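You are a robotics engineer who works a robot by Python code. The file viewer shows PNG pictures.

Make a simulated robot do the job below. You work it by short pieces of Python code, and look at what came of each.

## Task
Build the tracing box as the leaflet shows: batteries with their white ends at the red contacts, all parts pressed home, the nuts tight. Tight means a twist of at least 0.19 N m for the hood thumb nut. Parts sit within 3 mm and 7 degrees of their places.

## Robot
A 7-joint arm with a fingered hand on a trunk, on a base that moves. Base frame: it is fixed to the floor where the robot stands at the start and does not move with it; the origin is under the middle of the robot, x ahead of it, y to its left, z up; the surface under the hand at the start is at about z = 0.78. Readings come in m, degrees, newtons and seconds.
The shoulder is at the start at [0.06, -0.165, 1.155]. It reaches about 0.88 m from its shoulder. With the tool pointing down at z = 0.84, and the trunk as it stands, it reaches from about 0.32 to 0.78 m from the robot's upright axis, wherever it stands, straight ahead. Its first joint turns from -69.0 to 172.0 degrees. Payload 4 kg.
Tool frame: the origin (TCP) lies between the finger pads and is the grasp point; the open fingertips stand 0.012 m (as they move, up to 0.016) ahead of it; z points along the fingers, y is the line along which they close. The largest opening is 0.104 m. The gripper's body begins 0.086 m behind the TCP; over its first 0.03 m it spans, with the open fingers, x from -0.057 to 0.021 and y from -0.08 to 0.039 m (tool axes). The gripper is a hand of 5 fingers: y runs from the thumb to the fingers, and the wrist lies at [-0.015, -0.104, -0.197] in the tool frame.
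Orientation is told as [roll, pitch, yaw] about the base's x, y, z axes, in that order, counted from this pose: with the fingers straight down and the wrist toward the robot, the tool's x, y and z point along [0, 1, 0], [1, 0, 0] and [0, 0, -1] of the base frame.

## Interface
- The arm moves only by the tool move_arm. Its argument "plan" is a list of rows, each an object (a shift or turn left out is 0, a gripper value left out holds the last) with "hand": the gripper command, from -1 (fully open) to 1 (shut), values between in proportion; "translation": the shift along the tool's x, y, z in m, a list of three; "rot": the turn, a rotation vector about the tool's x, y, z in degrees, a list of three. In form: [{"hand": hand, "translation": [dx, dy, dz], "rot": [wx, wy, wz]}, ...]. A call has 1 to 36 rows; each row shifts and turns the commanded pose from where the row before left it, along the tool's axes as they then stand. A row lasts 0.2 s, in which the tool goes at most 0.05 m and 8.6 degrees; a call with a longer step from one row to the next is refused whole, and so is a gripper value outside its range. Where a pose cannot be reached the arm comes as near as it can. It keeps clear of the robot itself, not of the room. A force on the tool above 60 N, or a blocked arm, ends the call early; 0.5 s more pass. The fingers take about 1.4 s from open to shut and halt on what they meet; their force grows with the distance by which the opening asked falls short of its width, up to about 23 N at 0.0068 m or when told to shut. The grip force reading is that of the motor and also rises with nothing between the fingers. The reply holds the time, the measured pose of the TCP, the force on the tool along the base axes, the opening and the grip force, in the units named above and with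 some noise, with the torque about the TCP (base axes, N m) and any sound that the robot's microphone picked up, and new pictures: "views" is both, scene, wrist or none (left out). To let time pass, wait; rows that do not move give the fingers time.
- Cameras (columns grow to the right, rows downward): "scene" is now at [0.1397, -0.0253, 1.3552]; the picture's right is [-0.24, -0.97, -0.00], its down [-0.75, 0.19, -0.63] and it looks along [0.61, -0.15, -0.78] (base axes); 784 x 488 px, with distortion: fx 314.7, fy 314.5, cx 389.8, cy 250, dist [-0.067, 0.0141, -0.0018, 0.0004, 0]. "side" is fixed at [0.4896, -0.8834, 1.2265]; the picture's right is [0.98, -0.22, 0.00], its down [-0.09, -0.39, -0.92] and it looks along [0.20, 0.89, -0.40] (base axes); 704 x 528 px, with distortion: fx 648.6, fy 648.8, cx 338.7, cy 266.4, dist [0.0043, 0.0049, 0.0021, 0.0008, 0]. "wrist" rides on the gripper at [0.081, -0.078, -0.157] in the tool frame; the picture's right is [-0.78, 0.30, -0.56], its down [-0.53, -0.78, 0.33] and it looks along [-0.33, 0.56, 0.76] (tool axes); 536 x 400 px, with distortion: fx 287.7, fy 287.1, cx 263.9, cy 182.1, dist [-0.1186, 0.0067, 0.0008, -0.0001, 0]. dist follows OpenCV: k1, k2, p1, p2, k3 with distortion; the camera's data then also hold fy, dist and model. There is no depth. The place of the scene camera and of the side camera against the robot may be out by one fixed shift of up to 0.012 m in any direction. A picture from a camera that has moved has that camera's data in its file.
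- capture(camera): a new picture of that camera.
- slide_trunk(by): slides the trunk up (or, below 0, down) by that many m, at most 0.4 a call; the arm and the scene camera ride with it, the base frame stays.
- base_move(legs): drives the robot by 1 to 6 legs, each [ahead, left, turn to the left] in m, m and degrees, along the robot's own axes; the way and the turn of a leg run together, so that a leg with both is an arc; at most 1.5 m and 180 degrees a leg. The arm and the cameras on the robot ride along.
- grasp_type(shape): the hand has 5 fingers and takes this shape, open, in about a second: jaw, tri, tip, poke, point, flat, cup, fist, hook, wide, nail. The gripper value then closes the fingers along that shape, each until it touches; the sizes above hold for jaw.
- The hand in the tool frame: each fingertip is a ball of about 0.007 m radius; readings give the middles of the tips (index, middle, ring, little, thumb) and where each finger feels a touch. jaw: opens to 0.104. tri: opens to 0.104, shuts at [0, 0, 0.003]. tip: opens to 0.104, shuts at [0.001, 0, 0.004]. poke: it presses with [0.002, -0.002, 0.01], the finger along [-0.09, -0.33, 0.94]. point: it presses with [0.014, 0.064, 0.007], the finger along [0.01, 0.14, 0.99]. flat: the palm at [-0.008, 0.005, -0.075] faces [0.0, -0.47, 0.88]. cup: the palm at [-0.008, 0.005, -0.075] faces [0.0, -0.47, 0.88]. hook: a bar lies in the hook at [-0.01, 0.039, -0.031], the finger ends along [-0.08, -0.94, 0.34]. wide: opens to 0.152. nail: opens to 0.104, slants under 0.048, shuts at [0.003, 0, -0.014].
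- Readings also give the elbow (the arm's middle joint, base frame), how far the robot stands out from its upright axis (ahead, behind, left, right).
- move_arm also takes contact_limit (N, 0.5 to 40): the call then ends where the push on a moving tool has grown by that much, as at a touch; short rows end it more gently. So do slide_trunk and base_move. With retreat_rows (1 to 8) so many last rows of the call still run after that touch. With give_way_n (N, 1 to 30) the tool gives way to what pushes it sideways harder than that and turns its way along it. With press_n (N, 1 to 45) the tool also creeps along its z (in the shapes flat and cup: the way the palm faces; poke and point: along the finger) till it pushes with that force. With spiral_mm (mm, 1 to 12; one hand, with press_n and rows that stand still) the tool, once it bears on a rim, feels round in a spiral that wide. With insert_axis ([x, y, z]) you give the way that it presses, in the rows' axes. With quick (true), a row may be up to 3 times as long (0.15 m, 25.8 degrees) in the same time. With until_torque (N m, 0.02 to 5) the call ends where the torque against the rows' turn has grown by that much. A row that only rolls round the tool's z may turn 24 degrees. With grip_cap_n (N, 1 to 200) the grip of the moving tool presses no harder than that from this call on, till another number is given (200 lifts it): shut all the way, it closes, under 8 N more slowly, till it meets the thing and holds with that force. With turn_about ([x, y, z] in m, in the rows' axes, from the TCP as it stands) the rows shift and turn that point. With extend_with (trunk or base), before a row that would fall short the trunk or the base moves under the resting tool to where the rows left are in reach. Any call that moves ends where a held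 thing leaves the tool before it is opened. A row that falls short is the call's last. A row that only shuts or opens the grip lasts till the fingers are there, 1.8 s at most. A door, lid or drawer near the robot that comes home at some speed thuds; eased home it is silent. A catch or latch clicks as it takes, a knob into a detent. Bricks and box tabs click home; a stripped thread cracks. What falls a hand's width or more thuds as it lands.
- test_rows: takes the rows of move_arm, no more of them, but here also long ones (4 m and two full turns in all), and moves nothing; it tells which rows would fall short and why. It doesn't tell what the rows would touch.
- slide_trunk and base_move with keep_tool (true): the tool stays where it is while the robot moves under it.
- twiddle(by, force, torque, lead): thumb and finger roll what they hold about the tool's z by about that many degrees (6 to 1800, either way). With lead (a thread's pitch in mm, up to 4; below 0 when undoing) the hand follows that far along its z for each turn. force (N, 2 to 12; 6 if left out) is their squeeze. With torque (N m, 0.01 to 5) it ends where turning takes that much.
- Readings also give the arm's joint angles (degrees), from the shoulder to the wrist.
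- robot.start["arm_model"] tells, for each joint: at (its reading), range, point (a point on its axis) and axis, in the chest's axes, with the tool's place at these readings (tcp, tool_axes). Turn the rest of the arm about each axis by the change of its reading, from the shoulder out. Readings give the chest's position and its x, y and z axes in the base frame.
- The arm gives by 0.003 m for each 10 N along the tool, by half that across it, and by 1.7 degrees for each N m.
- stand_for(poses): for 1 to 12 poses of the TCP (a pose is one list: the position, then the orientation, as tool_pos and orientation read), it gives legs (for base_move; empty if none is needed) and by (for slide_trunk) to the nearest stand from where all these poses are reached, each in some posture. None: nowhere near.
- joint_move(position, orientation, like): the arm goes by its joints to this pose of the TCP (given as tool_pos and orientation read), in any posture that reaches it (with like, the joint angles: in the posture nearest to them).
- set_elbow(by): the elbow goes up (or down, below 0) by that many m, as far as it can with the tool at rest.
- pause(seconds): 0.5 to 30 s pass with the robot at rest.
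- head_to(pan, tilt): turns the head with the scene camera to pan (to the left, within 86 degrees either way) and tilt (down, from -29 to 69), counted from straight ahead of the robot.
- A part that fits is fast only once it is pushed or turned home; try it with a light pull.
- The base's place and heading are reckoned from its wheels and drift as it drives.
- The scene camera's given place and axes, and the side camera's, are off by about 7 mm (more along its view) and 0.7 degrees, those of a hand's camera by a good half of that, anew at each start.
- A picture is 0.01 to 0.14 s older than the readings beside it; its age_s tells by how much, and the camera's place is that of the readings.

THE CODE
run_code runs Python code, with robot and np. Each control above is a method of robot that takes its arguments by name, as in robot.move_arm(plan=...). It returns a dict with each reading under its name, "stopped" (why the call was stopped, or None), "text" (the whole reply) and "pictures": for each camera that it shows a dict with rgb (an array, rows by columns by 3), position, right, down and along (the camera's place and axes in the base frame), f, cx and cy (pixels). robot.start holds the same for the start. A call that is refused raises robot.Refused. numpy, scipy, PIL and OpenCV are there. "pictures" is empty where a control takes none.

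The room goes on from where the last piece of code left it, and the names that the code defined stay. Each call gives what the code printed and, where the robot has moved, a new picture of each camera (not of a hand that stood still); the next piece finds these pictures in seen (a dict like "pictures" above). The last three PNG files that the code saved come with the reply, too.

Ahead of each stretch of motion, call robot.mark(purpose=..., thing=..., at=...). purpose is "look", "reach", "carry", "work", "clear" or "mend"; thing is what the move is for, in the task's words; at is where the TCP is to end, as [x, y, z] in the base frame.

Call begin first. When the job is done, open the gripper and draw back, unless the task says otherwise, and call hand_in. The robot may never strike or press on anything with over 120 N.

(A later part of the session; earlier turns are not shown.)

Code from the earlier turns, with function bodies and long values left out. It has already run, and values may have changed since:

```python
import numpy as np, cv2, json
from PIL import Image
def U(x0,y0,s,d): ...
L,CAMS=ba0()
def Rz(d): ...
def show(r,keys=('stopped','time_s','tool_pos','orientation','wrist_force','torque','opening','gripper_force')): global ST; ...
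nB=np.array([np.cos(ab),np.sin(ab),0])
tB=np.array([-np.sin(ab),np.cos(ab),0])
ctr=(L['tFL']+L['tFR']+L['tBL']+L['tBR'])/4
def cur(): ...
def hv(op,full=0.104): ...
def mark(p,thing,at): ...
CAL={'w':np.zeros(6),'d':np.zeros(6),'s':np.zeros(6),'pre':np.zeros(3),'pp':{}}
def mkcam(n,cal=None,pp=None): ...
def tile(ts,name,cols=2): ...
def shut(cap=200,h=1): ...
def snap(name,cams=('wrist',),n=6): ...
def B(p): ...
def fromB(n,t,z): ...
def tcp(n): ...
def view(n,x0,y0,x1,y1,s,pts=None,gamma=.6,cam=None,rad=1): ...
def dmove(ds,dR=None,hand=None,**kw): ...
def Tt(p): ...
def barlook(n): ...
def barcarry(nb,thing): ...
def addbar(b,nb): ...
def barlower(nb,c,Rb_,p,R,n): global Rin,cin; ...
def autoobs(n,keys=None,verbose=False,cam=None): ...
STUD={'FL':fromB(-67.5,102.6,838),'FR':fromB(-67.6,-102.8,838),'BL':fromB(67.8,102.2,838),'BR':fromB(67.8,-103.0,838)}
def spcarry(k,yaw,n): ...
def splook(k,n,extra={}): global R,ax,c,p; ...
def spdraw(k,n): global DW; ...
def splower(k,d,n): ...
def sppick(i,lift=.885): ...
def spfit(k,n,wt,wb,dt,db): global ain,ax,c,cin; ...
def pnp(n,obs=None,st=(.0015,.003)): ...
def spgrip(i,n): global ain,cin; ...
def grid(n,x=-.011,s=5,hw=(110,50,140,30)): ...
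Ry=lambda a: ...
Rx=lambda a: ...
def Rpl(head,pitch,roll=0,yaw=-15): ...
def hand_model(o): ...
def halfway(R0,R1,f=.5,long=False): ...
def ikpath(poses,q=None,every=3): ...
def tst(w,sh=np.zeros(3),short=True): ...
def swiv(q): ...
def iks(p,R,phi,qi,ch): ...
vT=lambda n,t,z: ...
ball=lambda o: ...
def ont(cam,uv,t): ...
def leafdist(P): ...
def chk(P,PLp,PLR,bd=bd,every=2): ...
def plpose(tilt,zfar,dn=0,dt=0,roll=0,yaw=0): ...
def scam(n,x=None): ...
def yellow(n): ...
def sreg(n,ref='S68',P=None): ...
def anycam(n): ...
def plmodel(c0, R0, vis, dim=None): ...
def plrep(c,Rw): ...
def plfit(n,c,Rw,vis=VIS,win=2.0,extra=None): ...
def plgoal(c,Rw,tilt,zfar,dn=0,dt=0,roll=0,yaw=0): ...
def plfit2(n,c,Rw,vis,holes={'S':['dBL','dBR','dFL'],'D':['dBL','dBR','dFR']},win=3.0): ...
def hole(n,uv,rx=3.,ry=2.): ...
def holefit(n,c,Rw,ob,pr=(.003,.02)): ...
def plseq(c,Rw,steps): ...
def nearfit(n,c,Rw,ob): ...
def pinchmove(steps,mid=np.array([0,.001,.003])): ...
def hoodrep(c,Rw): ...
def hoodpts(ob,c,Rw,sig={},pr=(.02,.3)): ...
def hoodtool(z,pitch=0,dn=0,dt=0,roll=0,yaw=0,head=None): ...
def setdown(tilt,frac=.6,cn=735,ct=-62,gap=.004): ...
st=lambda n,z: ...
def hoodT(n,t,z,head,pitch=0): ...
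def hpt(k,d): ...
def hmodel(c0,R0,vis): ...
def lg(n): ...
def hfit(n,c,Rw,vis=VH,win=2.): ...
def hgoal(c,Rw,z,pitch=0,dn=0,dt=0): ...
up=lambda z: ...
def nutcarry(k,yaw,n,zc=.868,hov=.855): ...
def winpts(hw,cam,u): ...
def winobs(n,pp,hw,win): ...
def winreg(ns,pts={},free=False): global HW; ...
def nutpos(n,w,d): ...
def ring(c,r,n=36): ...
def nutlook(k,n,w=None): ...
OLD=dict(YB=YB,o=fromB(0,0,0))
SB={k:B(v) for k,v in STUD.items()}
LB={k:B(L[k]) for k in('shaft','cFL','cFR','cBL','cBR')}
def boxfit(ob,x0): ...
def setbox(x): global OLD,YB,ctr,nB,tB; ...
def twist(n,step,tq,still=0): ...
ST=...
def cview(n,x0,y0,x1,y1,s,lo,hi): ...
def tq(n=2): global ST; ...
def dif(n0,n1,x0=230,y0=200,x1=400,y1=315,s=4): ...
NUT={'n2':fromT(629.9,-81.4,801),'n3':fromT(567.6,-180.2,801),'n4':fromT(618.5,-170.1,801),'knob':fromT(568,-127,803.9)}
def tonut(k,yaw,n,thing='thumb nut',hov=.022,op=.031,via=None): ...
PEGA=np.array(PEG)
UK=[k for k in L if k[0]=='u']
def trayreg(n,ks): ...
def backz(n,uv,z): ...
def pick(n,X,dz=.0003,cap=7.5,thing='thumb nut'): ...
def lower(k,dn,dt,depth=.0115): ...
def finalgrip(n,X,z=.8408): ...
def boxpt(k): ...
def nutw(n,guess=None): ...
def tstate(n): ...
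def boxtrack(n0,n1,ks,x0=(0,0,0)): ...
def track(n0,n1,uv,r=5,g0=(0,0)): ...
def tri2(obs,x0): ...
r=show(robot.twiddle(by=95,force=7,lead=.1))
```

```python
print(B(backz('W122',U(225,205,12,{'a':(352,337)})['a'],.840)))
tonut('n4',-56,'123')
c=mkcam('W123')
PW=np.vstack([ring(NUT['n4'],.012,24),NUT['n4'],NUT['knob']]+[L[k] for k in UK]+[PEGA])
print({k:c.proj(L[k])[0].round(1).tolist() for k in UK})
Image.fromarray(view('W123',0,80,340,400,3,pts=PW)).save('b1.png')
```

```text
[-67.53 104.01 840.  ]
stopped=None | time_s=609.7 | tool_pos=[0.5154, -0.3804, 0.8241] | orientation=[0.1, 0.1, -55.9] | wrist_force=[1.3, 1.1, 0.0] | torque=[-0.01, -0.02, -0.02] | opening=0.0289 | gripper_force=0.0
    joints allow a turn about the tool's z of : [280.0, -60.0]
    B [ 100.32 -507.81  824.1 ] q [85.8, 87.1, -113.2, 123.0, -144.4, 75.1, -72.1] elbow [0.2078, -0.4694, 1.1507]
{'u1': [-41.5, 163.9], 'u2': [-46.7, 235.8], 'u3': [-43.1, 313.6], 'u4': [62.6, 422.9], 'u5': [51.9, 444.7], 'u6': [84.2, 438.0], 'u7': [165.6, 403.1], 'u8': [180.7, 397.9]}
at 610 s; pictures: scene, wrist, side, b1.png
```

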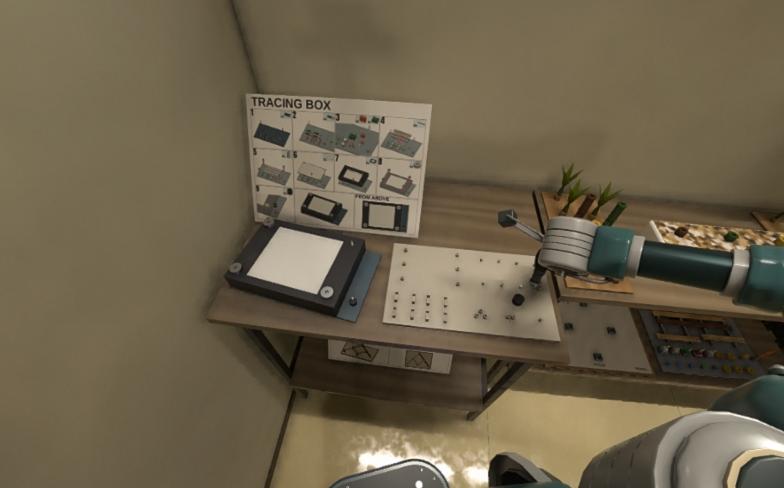

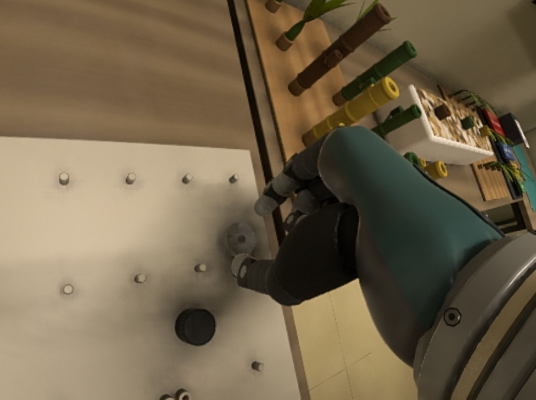

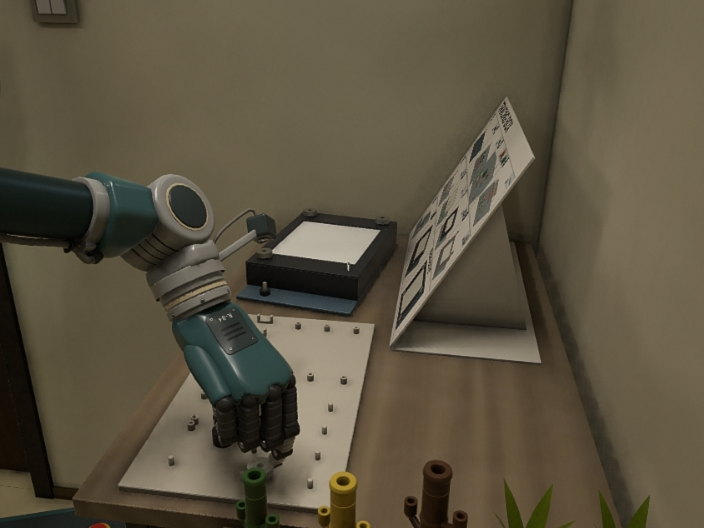

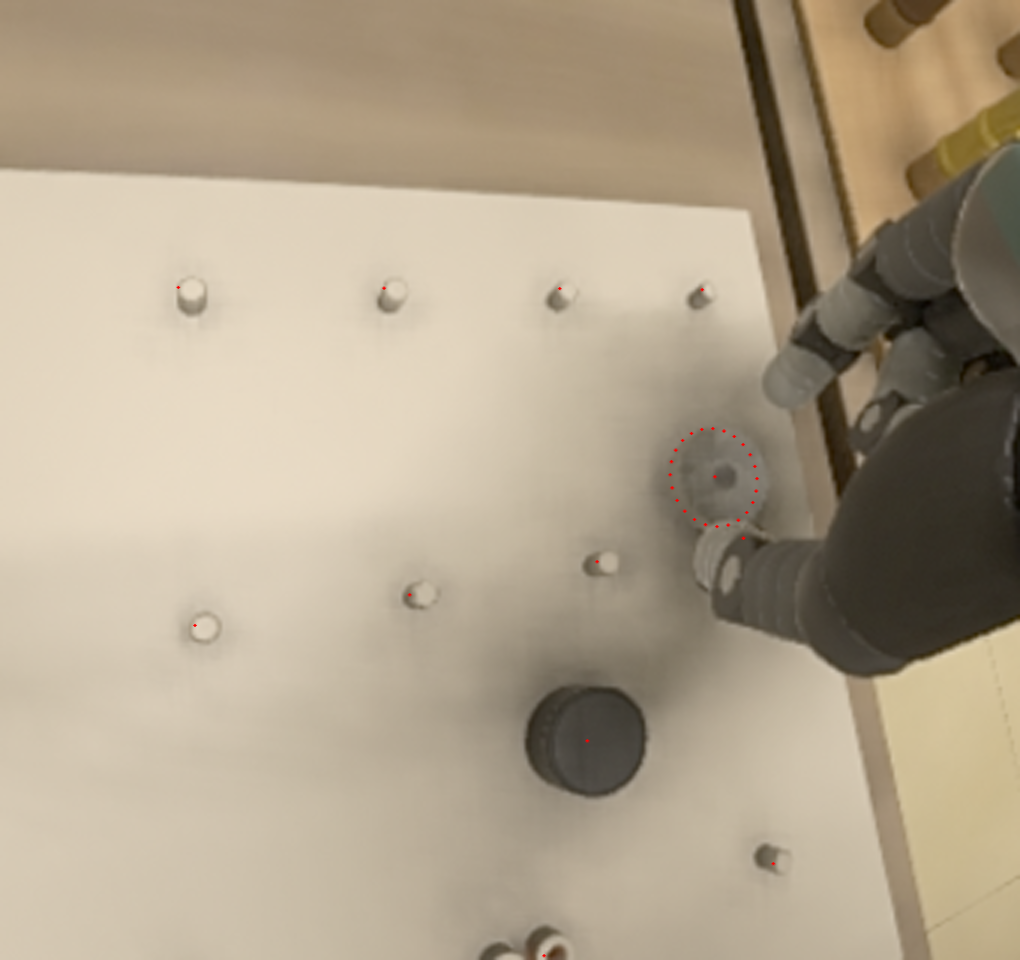

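```python
a=U(0,40,3,{'q5':(104,213),'q6':(303,220),'q7':(474,228),'q8':(619,238),'q0':(114,521),'q1':(333,499),'q2':(518,480),'q3':(668,466),'q4':(706,774)})
b=U(0,80,3,{'q5':(192,289),'q6':(395,290),'q7':(566,291),'q8':(707,291),'q0':(205,627),'q1':(425,595),'q2':(607,563),'q4':(780,861)})
for k in a: L[k]=backz('W116',a[k],.797)
pp,e=pnp('W123',b); CAL['pp']['W123']=pp; print((pp*1e3).round(1),{k:(mkcam('W123').proj(L[k])[0]-b[k]).round(1).tolist() for k in b}); print('tcp',Tt(tcp('W123')[0]))
X=backz('W123',U(0,80,3,{'a':(725,476)})['a'],.801); print(Tt(X),Tt(NUT['n4']))
Image.fromarray(view('W123',170,200,275,355,6,pts=np.vstack([ring(X,.0123,24),X,ring(NUT['knob'],.0105,24)]))).save('b1.png')
```

```text
[ 1.2  1.8 -1.7  0.2  1.1 -2.4] {'q5': [0.2, -0.0], 'q6': [0.2, -0.0], 'q7': [-0.2, -0.3], 'q8': [0.1, 0.3], 'q0': [0.1, 0.3], 'q1': [-0.5, -0.2], 'q2': [-0.6, 0.0], 'q4': [0.2, 0.0]}
tcp [ 617.99 -168.35  822.42]
[ 618.29 -169.2   801.  ] [ 618.25 -169.35  801.  ]
at 610 s; pictures: b1.png
```

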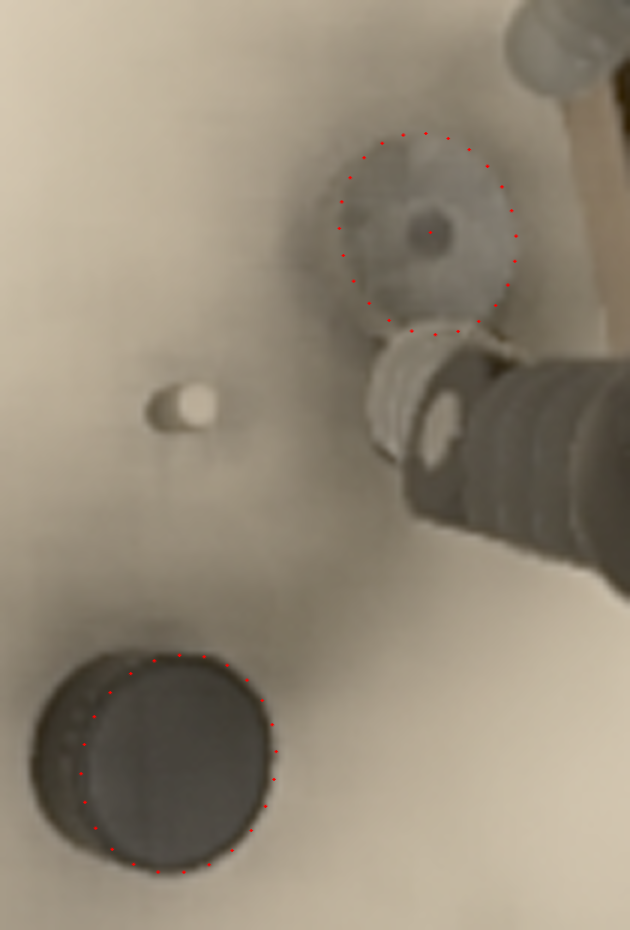

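```python
R=cur()[1]
if pick('W123',X+R@[-.0005,.0008,0],dz=.0) and 0.018<ST['opening']<0.026:
    nutcarry('BR',-8,'124')
    u,v=nutlook('BR','124')
```

```text
stopped=None | time_s=611.0 | tool_pos=[0.5159, -0.382, 0.8024] | orientation=[0.0, 0.1, -55.9] | wrist_force=[0.3, -1.1, 0.1] | torque=[-0.01, 0.01, -0.02] | opening=0.0289 | gripper_force=0.0
    joints allow a turn about the tool's z of : [280.0, -60.0]
    B [ 101.55 -508.95  802.4 ] tips [0.0012, 0.0215, 0.0042] [-0.0011, -0.0238, 0.0035]
stopped=None | time_s=612.3 | tool_pos=[0.5158, -0.3822, 0.8021] | orientation=[0.1, 0.1, -55.9] | wrist_force=[-0.5, 0.8, -0.3] | torque=[0.01, 0.0, -0.02] | opening=0.0211 | gripper_force=7.1
    mean force : [-0.26, 0.04, 0.06]
    touch : [[0.0006, 0.0127, 0.0042], None, None, None, [0.0004, -0.012, 0.0033]]
    joints allow a turn about the tool's z of : [280.0, -60.0]
   tips [0.0001, 0.017, 0.0046] [-0.0002, -0.0177, 0.0027]
stopped=None | time_s=616.1 | tool_pos=[0.6885, -0.012, 0.8557] | orientation=[0.0, 0.2, -8.2] | wrist_force=[0.0, 1.5, -0.7] | torque=[0.01, 0.02, 0.04] | opening=0.0216 | gripper_force=7.6
    touch : [[0.0007, 0.013, 0.0036], None, None, None, [0.0003, -0.0119, 0.0035]]
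    joints allow a turn about the tool's z of : [290.0, -50.0]
    B [  67.53 -102.09  855.7 ] q [86.3, 33.1, -103.3, 103.8, -135.1, 72.8, -89.3] elbow [0.4636, -0.299, 1.1358]
[0.0003, 0.017, 0.0044] [-0.0002, -0.0177, 0.0027]
W124 n [24  4 11 24] res [-0.0, -0.0, 0.06, 0.01] pp [-1.3  0.7 -0.2  0.4  0.5  2.6] []
tcp [  66.03 -102.18  855.48]
at 616 s; pictures: scene, wrist, side, b1.png
```

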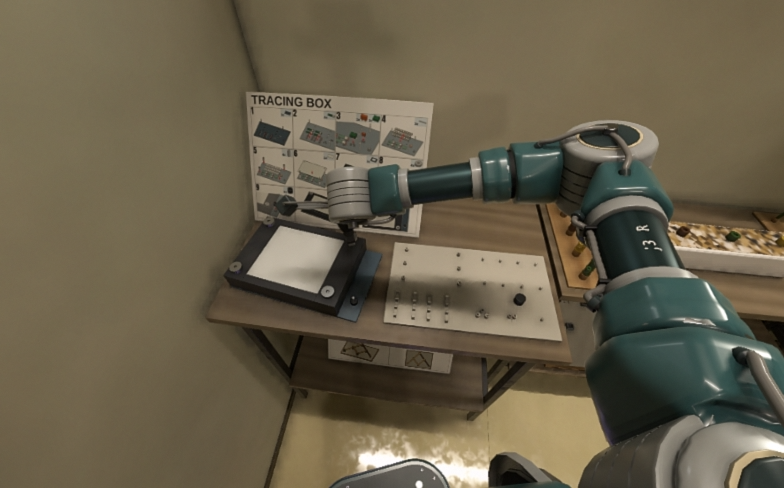

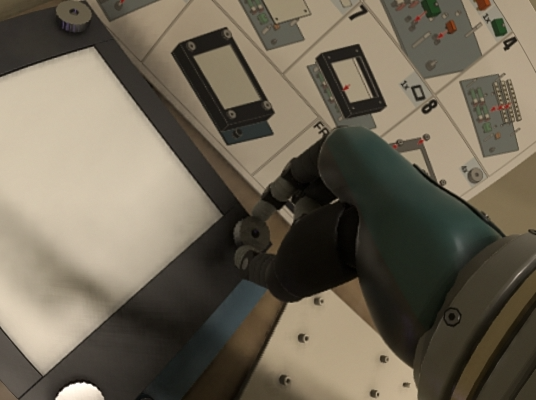

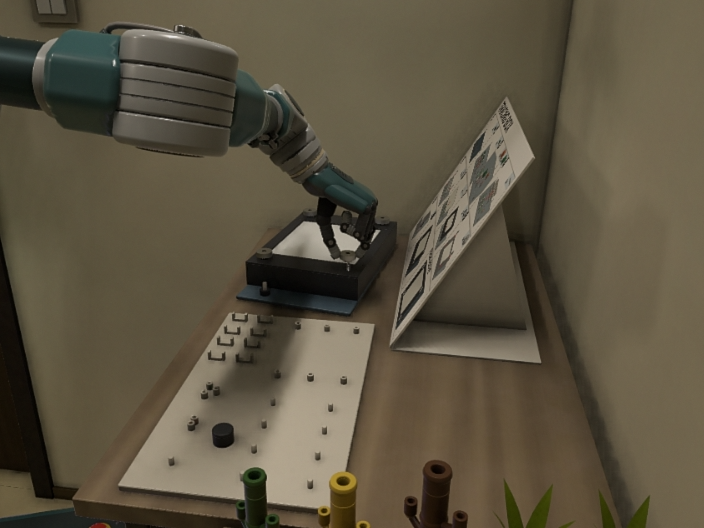

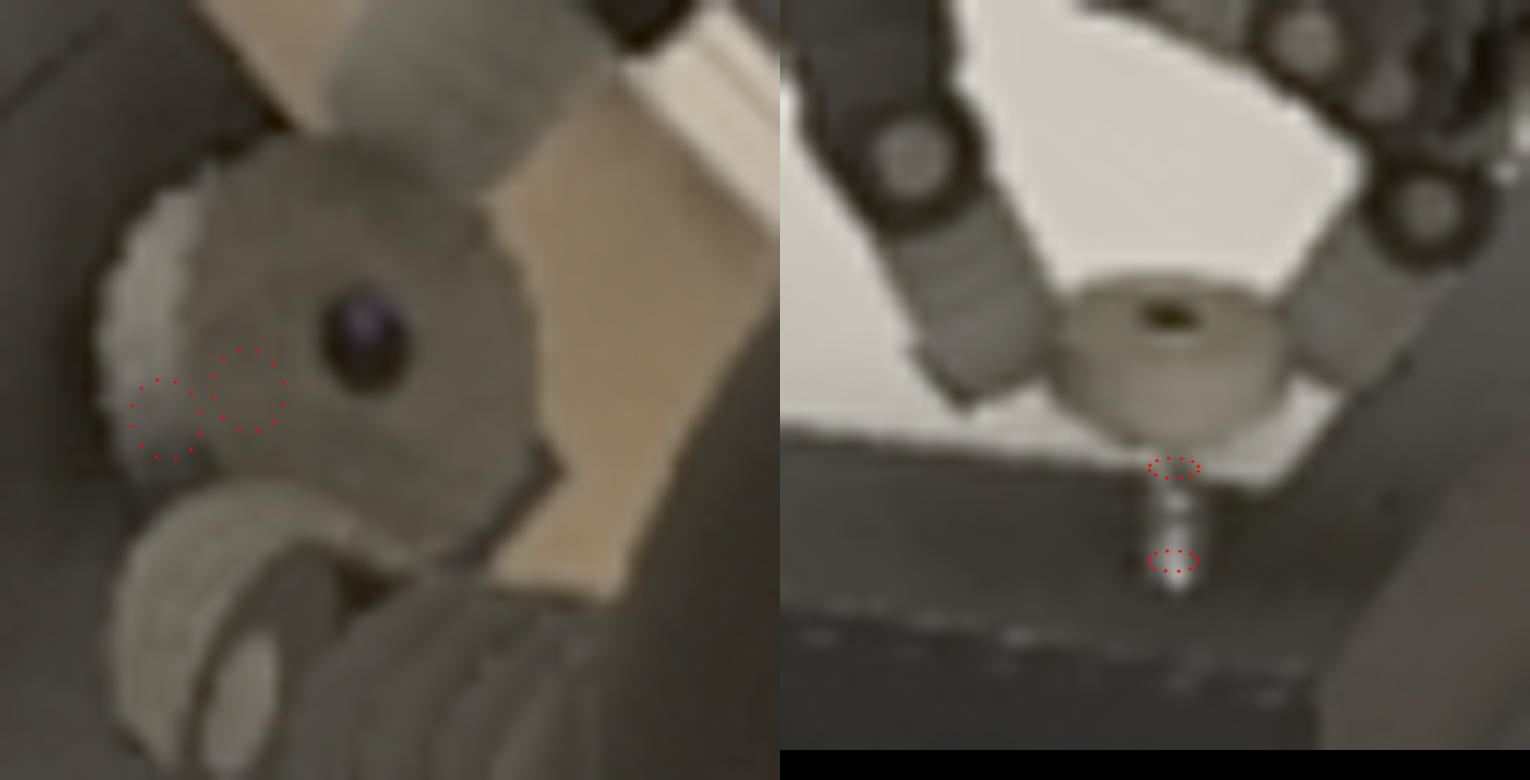

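```python
w=U(225,205,12,{'a':(364,339)})['a']; d=U(u-25,v-30,15,{'a':(1170-780,316)})['a']
X=nutpos('124',w,d-[.1,0])
def setbox_abs(o,yb):
    global YB,ctr,nB,tB,OLD
    ctr=o.copy(); YB=yb; nB=Rz(YB)[:,0]; tB=Rz(YB)[:,1]
    for k in STUD: STUD[k]=fromB(*SB[k])
    for k in LB: L[k]=fromB(*LB[k])
    OLD=dict(YB=YB,o=fromB(0,0,0))
NOW=(OLD['o'].copy(),OLD['YB']); chk=STUD['BR'].copy()
yb0=-25.06; o0=np.array([.5723,.0572,0])-Rz(yb0)@np.r_[SB['FR'][:2],0]*1e-3
setbox_abs(o0,yb0)
winreg(['W100','W102'])
tl=[]
for n in('W100','W102'):
    a,b=mkcam(n).proj(STUD['BR'])[0].astype(int); tl.append(view(n,a-15,b-12,a+15,b+18,20,pts=np.vstack([ring(STUD['BR'],.0025,12),ring(STUD['BR']-[0,0,.0101],.0025,12)])))
tile(tl,'b1.png')
setbox_abs(*NOW); print(STUD['BR']-chk)
```

```text
nut top [  66.52 -101.85  853.89] in tool [0.13 0.59 1.59] res [ 0.2 -0.3 -0.7 -0.2  1.6] tcp [  66.03 -102.18  855.48] [ 0.   0.2 -8.1]
W100 n [13 18  0 24] res [0.04, 0.01, None, 0.06] pp [ 0.3  0.8 -0.1  0.7  0.5 -0.2] []
W102 n [ 9 16  0 24] res [0.0, 0.0, None, -0.01] pp [ 0.5 -0.3 -0.  -0.2  0.5 -0.8] []
[0. 0. 0.]
at 616 s; pictures: b1.png
```

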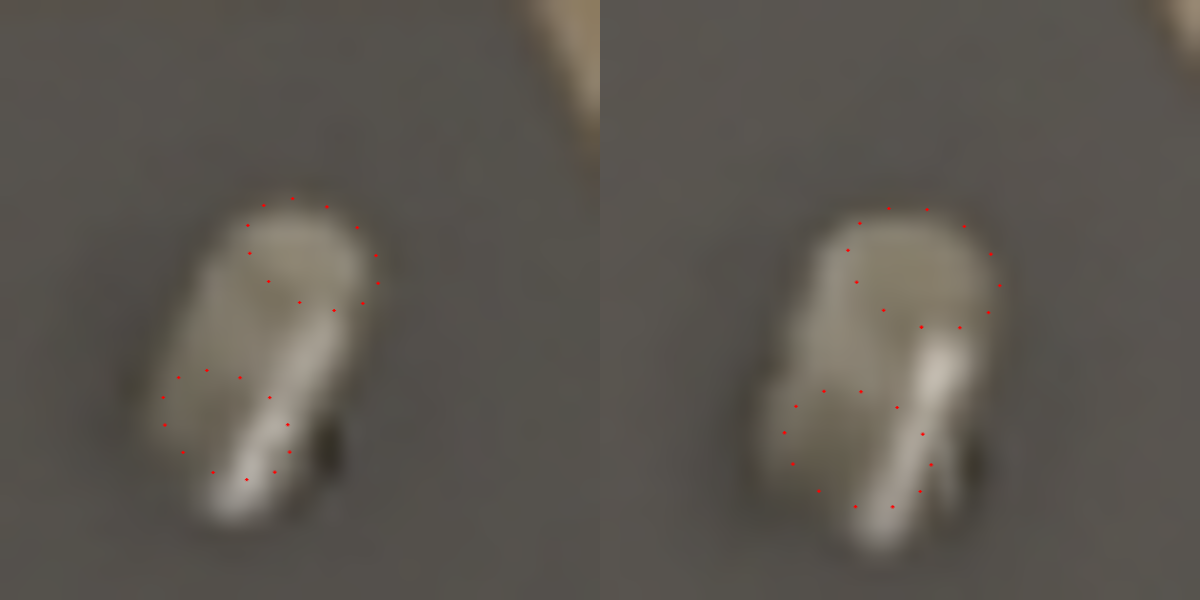

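```python
lower('BR',1.2,-.7,.0108)
u,v=nutlook('BR','125')
```

```text
stopped=None | time_s=617.5 | tool_pos=[0.689, -0.0135, 0.8457] | orientation=[0.1, 0.1, -8.2] | wrist_force=[0.2, -0.8, 1.3] | torque=[-0.01, -0.05, 0.01] | opening=0.0217 | gripper_force=7.5
    touch : [[0.0011, 0.0118, 0.0041], None, None, None, [0.0008, -0.0128, 0.0035]]
    joints allow a turn about the tool's z of : [290.0, -50.0]
    B [  68.71 -103.15  845.7 ] tips [0.0003, 0.017, 0.0044] [-0.0002, -0.0177, 0.0027]
W125 n [24  0 10 24] res [-0.0, None, -0.01, 0.01] pp [-0.7  0.9 -0.5 -0.   0.5  2.4] []
tcp [  67.63 -102.73  845.24]
at 618 s; pictures: scene, wrist, side, b1.png
```

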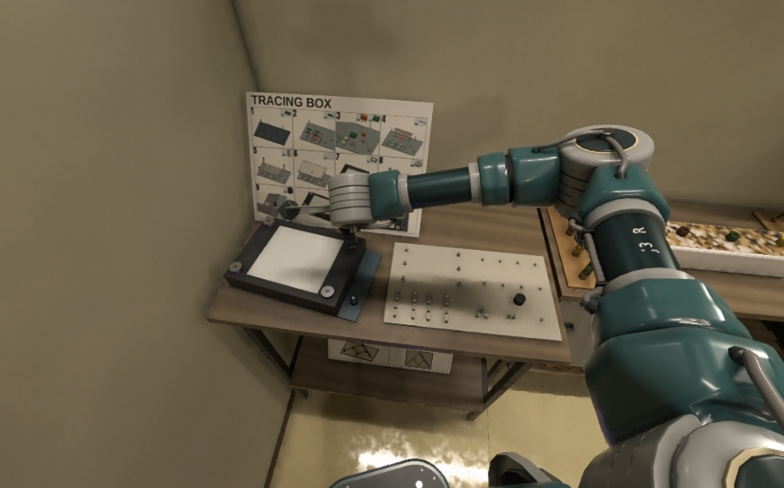

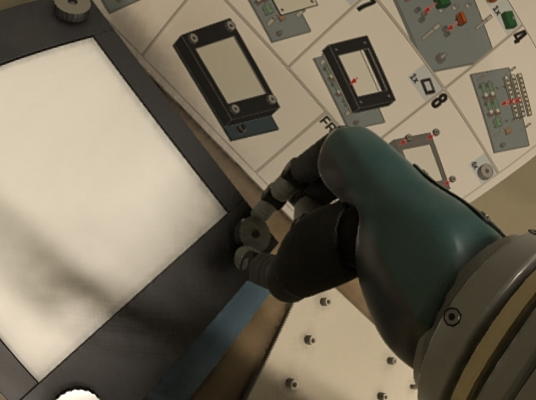

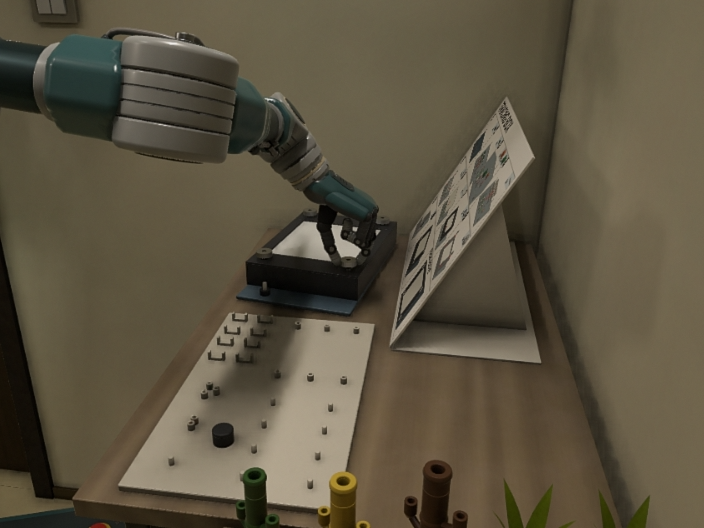

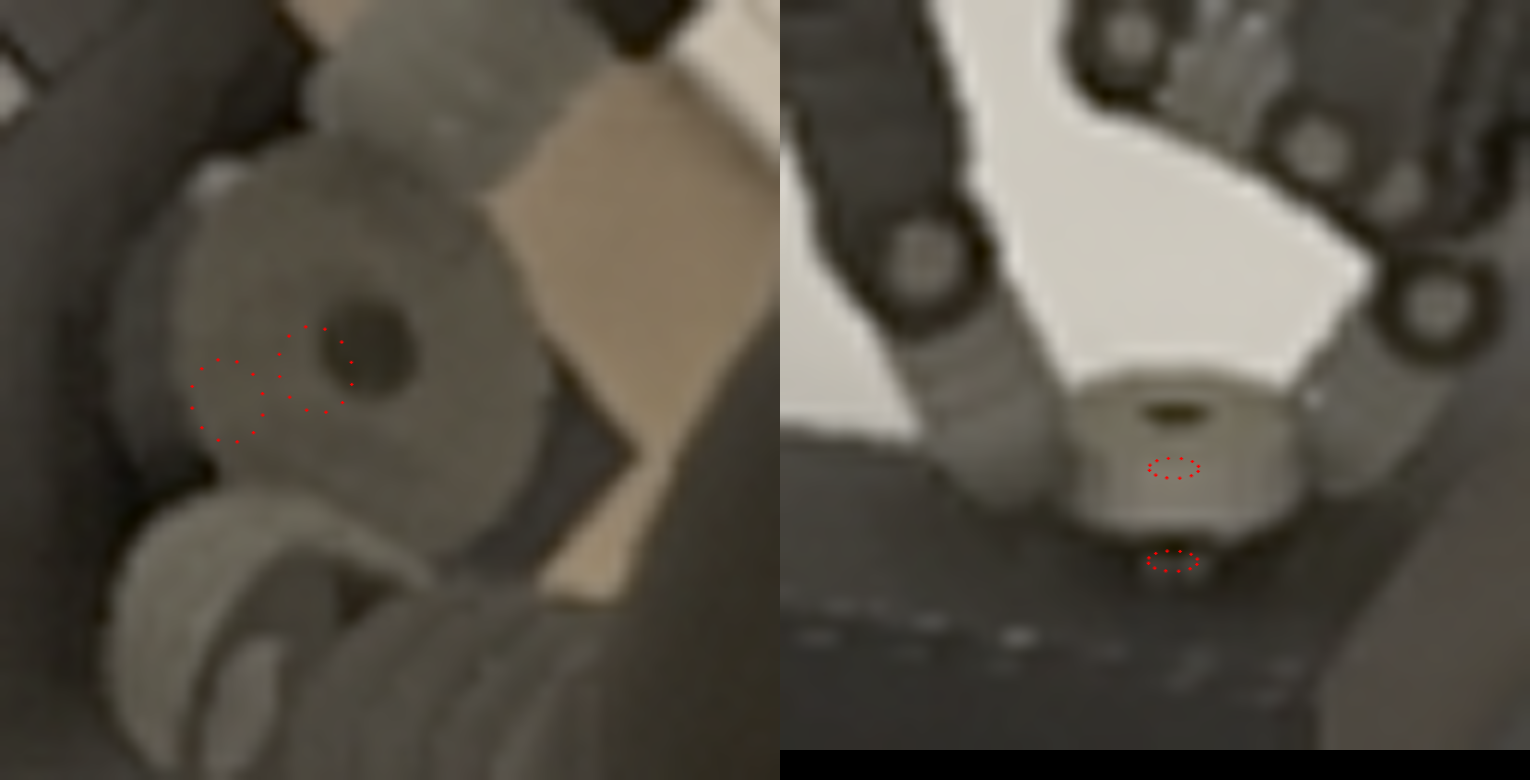

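```python
mark('work','thumb nut',np.r_[STUD['BR'][:2],.8412])
r=show(robot.twiddle(by=1140,force=7,lead=1.2)); print(r['fingertips'][0],r['fingertips'][4])
u,v=nutlook('BR','126')
```

```text
stopped=it turns too hard, or the strokes slip, at about 0.13 N m | time_s=667.1 | tool_pos=[0.6878, -0.0125, 0.8421] | orientation=[0.1, 0.2, -8.2] | wrist_force=[0.4, -0.1, 0.0] | torque=[0.02, 0.06, -0.01] | opening=0.0316 | gripper_force=0.1
    fingers rolled : 1117.0
    strokes : 25
[0.0009, 0.0214, 0.0043] [-0.0006, -0.0222, 0.0019]
W126 n [24  0 10 24] res [0.01, None, 0.01, 0.01] pp [-0.1 -0.2 -0.4 -0.6  0.2  1.9] []
tcp [  67.21 -103.04  841.74]
at 667 s; pictures: scene, wrist, side, b1.png
```

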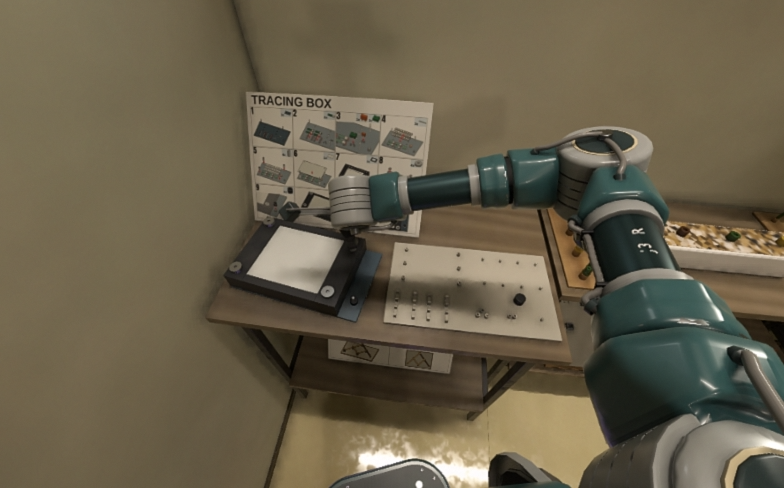

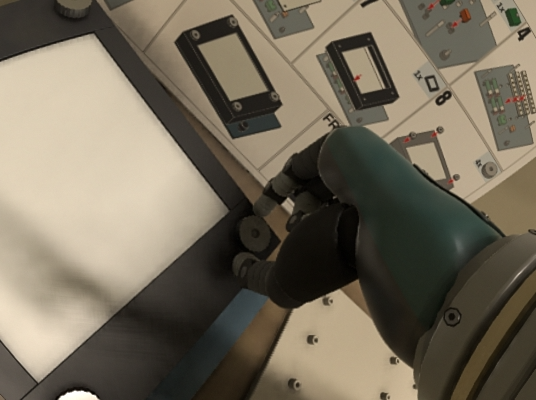

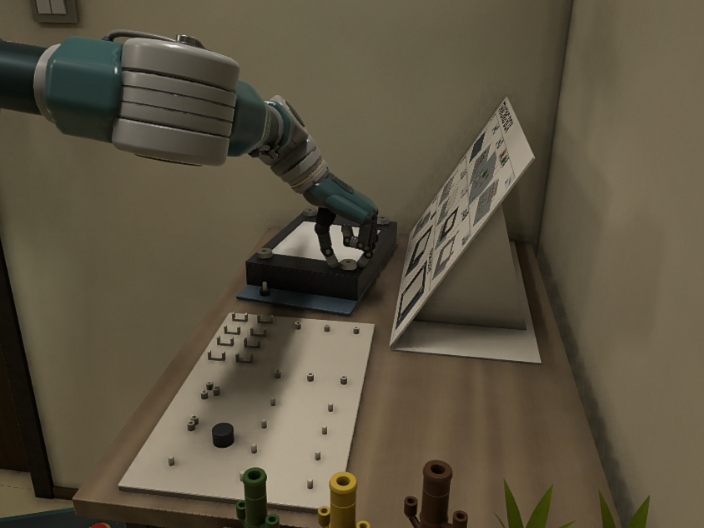

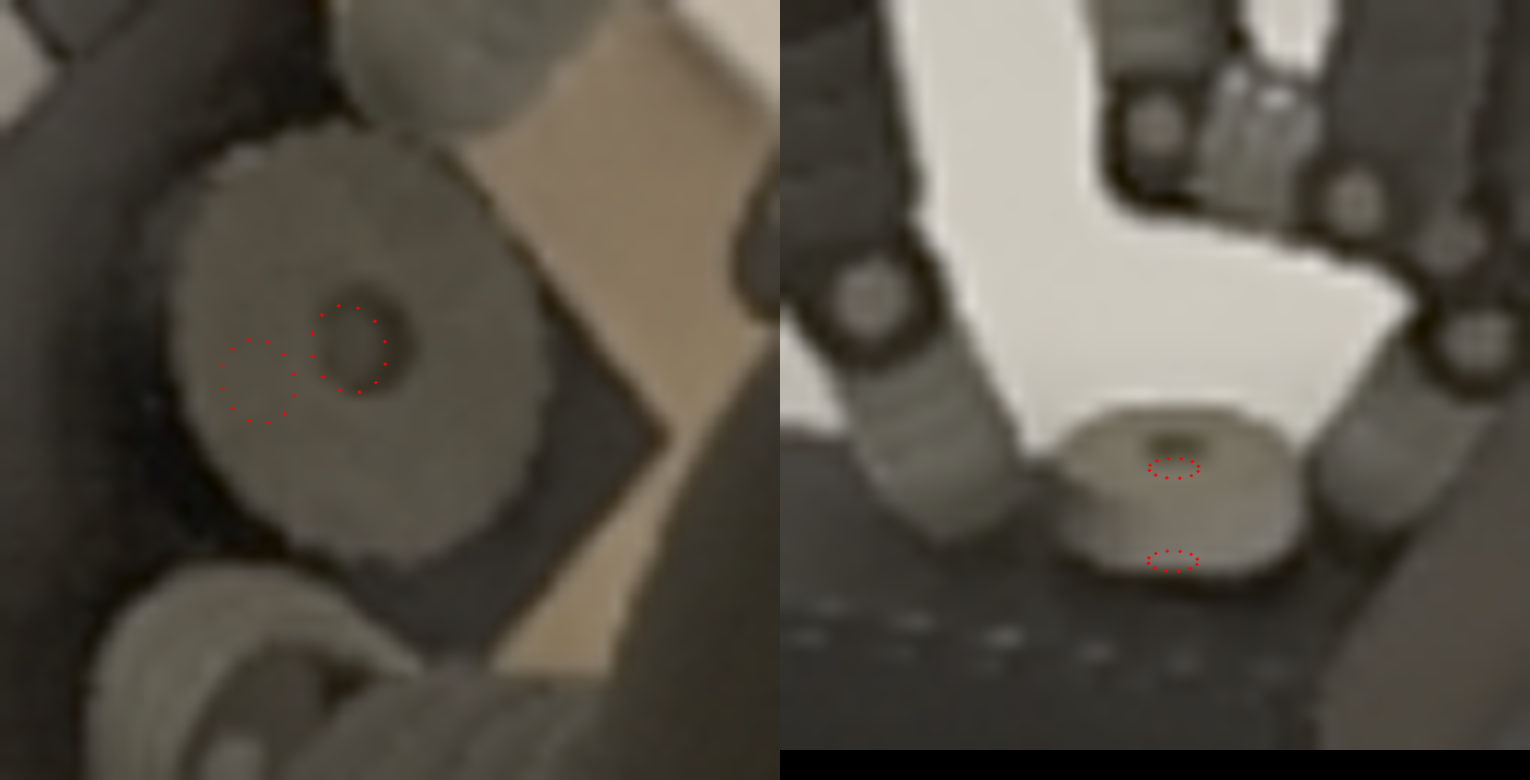

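```python
XBR=backz('W126',U(225,205,12,{'a':(365,341)})['a'],.840); print(B(XBR))
mark('reach','thumb nut',np.r_[XBR[:2],.8408])
dmove([[0,0,.008],[0,0,.012]])
r=show(robot.grasp_type(shape='tri')); print(r['fingertips'])
r=show(robot.move_arm(plan=[{'hand':hv(.033)}])); print(r['fingertips'])
nutw('127')
tile([view('W127',200,160,340,300,5),view('D127',u-45,v-60,u+45,v+20,9)],'b1.png')
```

```text
[  67.7  -102.87  840.  ]
stopped=None | time_s=668.0 | tool_pos=[0.6876, -0.0137, 0.8621] | orientation=[0.1, 0.2, -8.2] | wrist_force=[1.1, -0.4, 0.0] | torque=[0.03, 0.02, 0.0] | opening=0.0316 | gripper_force=0.1
    joints allow a turn about the tool's z of : [290.0, -50.0]
    B [  67.59 -104.02  862.1 ] tips [0.0006, 0.0221, 0.0043] [-0.0006, -0.0222, 0.0019]
stopped=None | time_s=668.9 | tool_pos=[0.6879, -0.0137, 0.8623] | orientation=[0.1, 0.2, -8.2] | wrist_force=[0.2, 0.1, 0.5] | torque=[0.01, -0.01, 0.0] | opening=0.0927 | gripper_force=0.1
[[0.0067, 0.0564, 0.0027], [-0.0088, 0.0517, 0.0037], [-0.0247, -0.0066, -0.0552], [-0.0361, -0.0077, -0.0619], [0.0, -0.0585, 0.0021]]
stopped=None | time_s=670.8 | tool_pos=[0.688, -0.0136, 0.8625] | orientation=[0.1, 0.2, -8.2] | wrist_force=[-0.3, 0.4, -0.7] | torque=[0.0, -0.01, 0.02] | opening=0.0324 | gripper_force=0.0
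    mean force : [0.05, 0.12, 0.1]
    joints allow a turn about the tool's z of : [290.0, -50.0]
[[0.0087, 0.0231, 0.0036], [-0.009, 0.0229, 0.0045], [-0.0254, -0.0072, -0.0563], [-0.0361, -0.0077, -0.0619], [0.0005, -0.0227, 0.0031]]
W127 n [24  4 11 24] res [-0.01, 0.01, -0.02, -0.0] pp [ 0.1  0.7 -0.9 -1.1  0.3  2.2] []
tcp [  67.63 -103.11  861.58]
at 671 s; pictures: scene, wrist, side, b1.png
```

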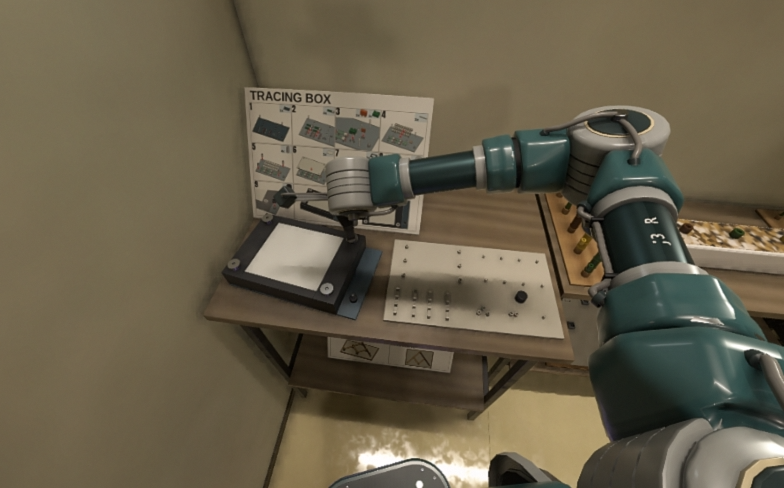

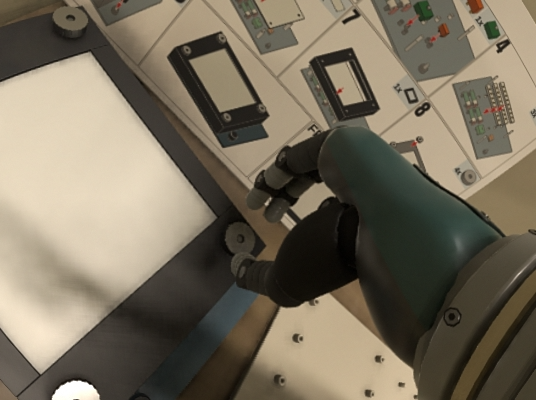

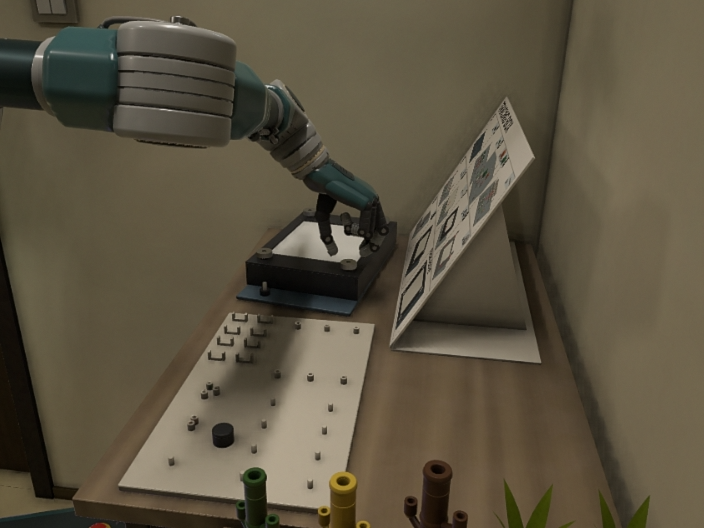

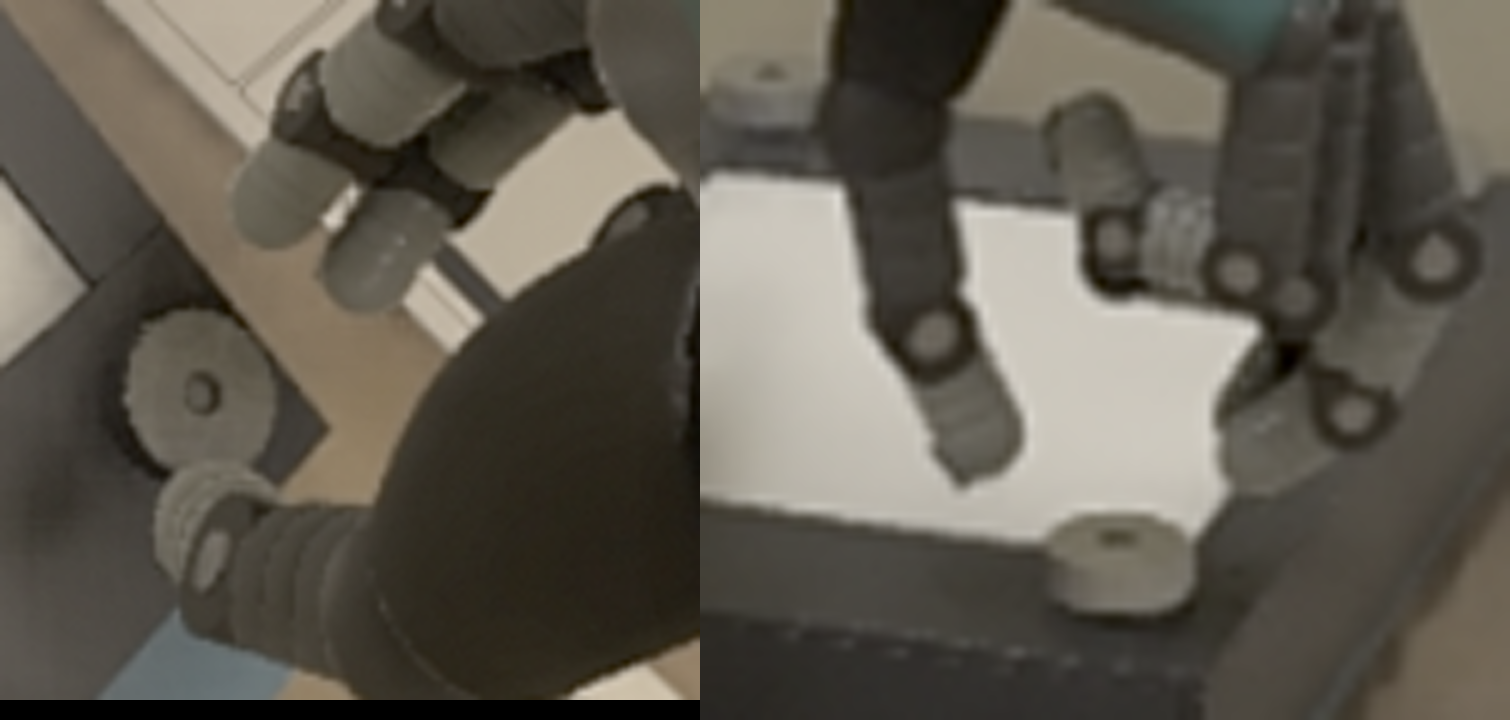

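```python
def tridown(n,X,z=.8408,yo=.0012):
    p,R=tcp(n); d=np.r_[(X-R[:,1]*yo-p)[:2],z-p[2]]; mark('reach','thumb nut',np.r_[X[:2],z])
    return dmove([d*[1,1,.35],d*[0,0,.35],d*[0,0,.2],d*[0,0,.1]],contact_limit=3)
def tips(): print('   tips',[ST['fingertips'][i] for i in(0,1,4)],'touch',[ST['touch'][i] for i in(0,1,4)] if ST.get('touch') else None)
tridown('W127',XBR)
nutw('128'); p,R=tcp('W128'); off=R.T@(XBR-p)*1e3; print('nut in tool',off.round(2))
if not ST['stopped'] and abs(off[0])<1.5 and abs(off[1]-1.2)<1.5:
    mark('work','thumb nut',p); shut(15); tips(); snap('129',('wrist','side'))
    tile([view('W129',215,190,300,275,8),view('D129',u-30,v-35,u+30,v+20,12)],'b1.png')
```

```text
stopped=None | time_s=672.3 | tool_pos=[0.6878, -0.0133, 0.8401] | orientation=[0.0, 0.2, -8.2] | wrist_force=[0.5, 0.5, 0.5] | torque=[-0.02, -0.02, 0.01] | opening=0.0324 | gripper_force=0.0
    joints allow a turn about the tool's z of : [290.0, -50.0]
    B [  67.57 -103.57  840.1 ] tips [0.0089, 0.0242, 0.0048] [0.0001, -0.024, 0.0033]
W128 n [24  0 10 24] res [0.07, None, -0.02, 0.01] pp [-0.9  0.7  0.8  0.7  0.   1.6] []
tcp [  66.44 -103.44  840.92]
nut in tool [0.06 1.39 0.91]
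stopped=None | time_s=673.4 | tool_pos=[0.6876, -0.0131, 0.8401] | orientation=[0.1, 0.2, -8.2] | wrist_force=[0.2, -0.3, -0.3] | torque=[0.01, -0.04, 0.02] | opening=0.019 | gripper_force=10.7
    mean force : [0.35, -0.2, 0.09]
    touch : [[0.0056, 0.0116, 0.0043], [-0.0066, 0.0116, 0.0037], None, None, [0.0003, -0.0111, 0.0029]]
    joints allow a turn about the tool's z of : [290.0, -50.0]
   tips [0.0091, 0.0167, 0.0041] [-0.0002, -0.0164, 0.0031]
   tips [[0.0091, 0.0167, 0.0041], [-0.0091, 0.0163, 0.0041], [-0.0002, -0.0164, 0.0031]] touch [[0.0056, 0.0116, 0.0043], [-0.0066, 0.0116, 0.0037], [0.0003, -0.0111, 0.0029]]
at 673 s; pictures: scene, wrist, side, b1.png
```

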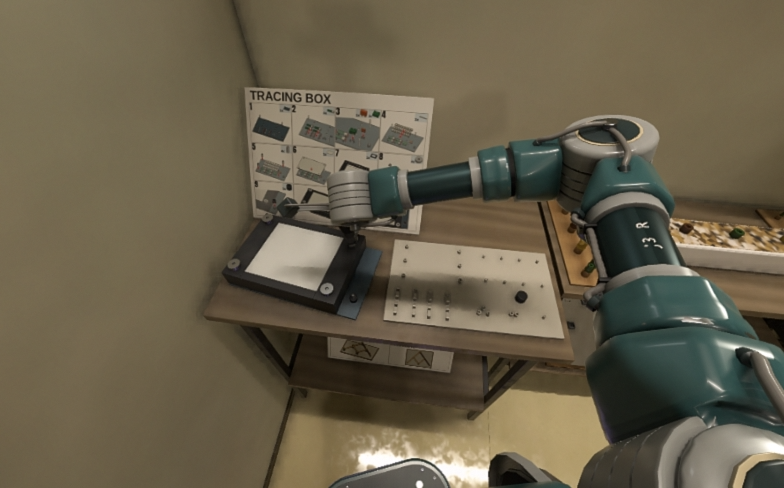

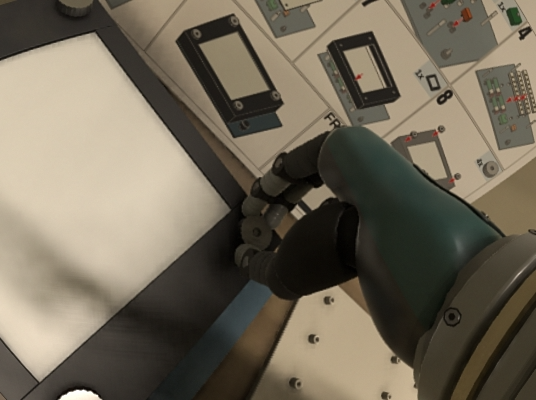

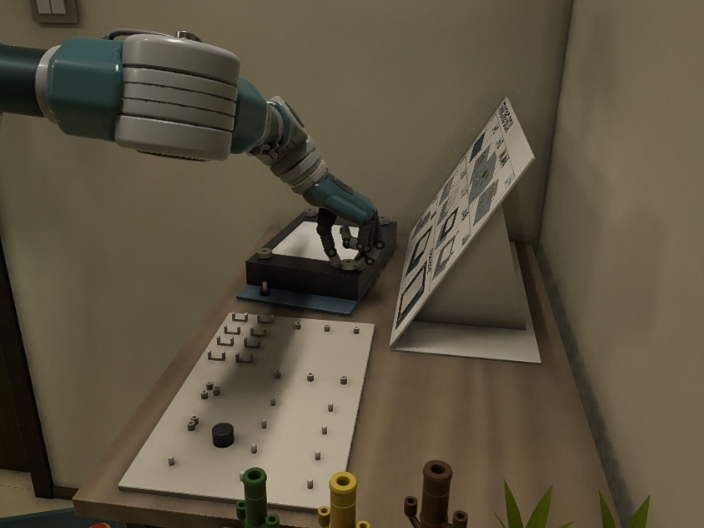

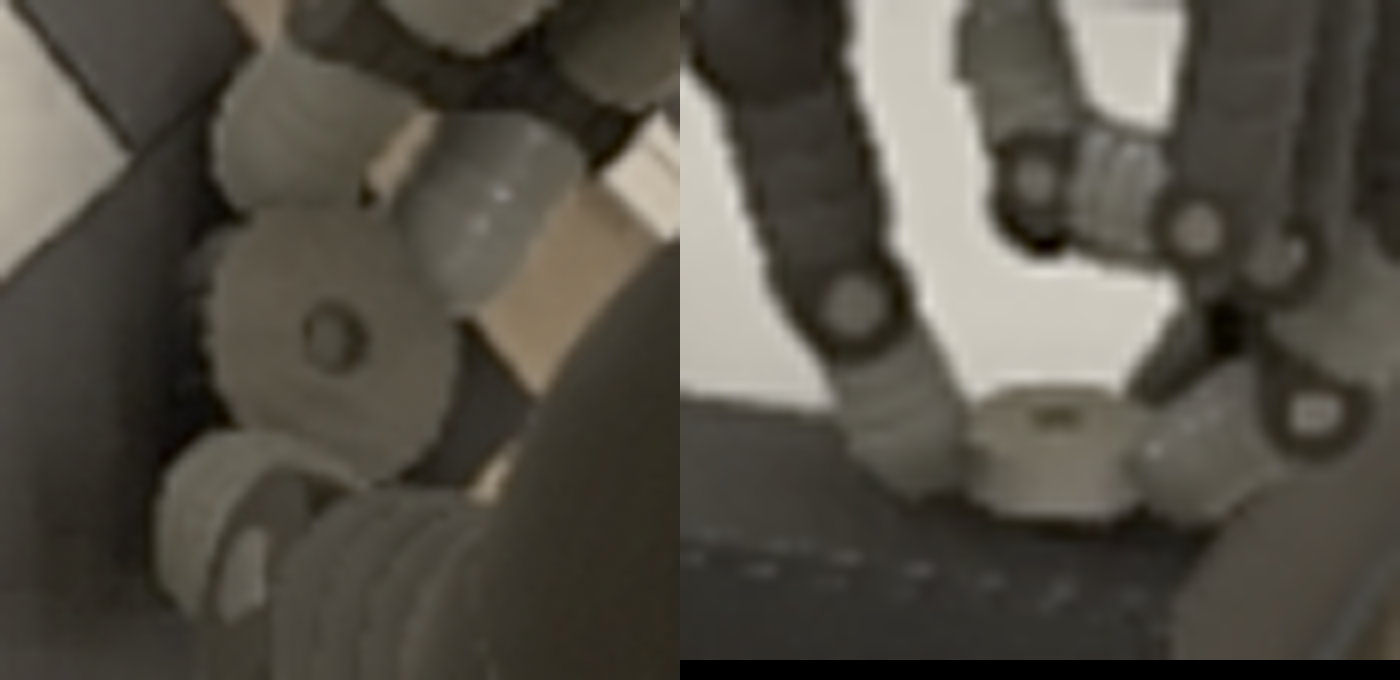

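```python
def ttwist(n,step,tq_,cap=None,ab=(0,.0012,0)):
    rows=[{'rot':[0,0,step],'hand':1} for _ in range(n)]; kw={} if cap is None else {'grip_cap_n':cap}
    r=show(robot.move_arm(plan=rows,until_torque=tq_,turn_about=list(ab),**kw)); tips()
    print('   force in tool',(cur()[1].T@np.array(r['wrist_force'])).round(1)); return r
ttwist(6,2,.24,cap=16); snap('130',('wrist','side'))
tile([view('W130',215,190,300,275,8),view('D130',u-30,v-35,u+30,v+20,12)],'b1.png')
```

```text
stopped=None | time_s=675.0 | tool_pos=[0.6878, -0.0122, 0.8408] | orientation=[0.1, 0.3, -19.6] | wrist_force=[0.2, 2.2, 0.4] | torque=[-0.02, 0.01, 0.07] | opening=0.0175 | gripper_force=15.8
    touch : [[0.0058, 0.0114, 0.0041], [-0.0062, 0.0109, 0.0043], None, None, [-0.0017, -0.0109, 0.0021]]
    joints allow a turn about the tool's z of : [280.0, -70.0]
   tips [[0.0083, 0.0152, 0.004], [-0.0091, 0.0163, 0.0041], [-0.0015, -0.0162, 0.0028]] touch [[0.0058, 0.0114, 0.0041], [-0.0062, 0.0109, 0.0043], [-0.0017, -0.0109, 0.0021]]
   force in tool [ 2.1 -0.6 -0.4]
at 675 s; pictures: scene, wrist, side, b1.png
```

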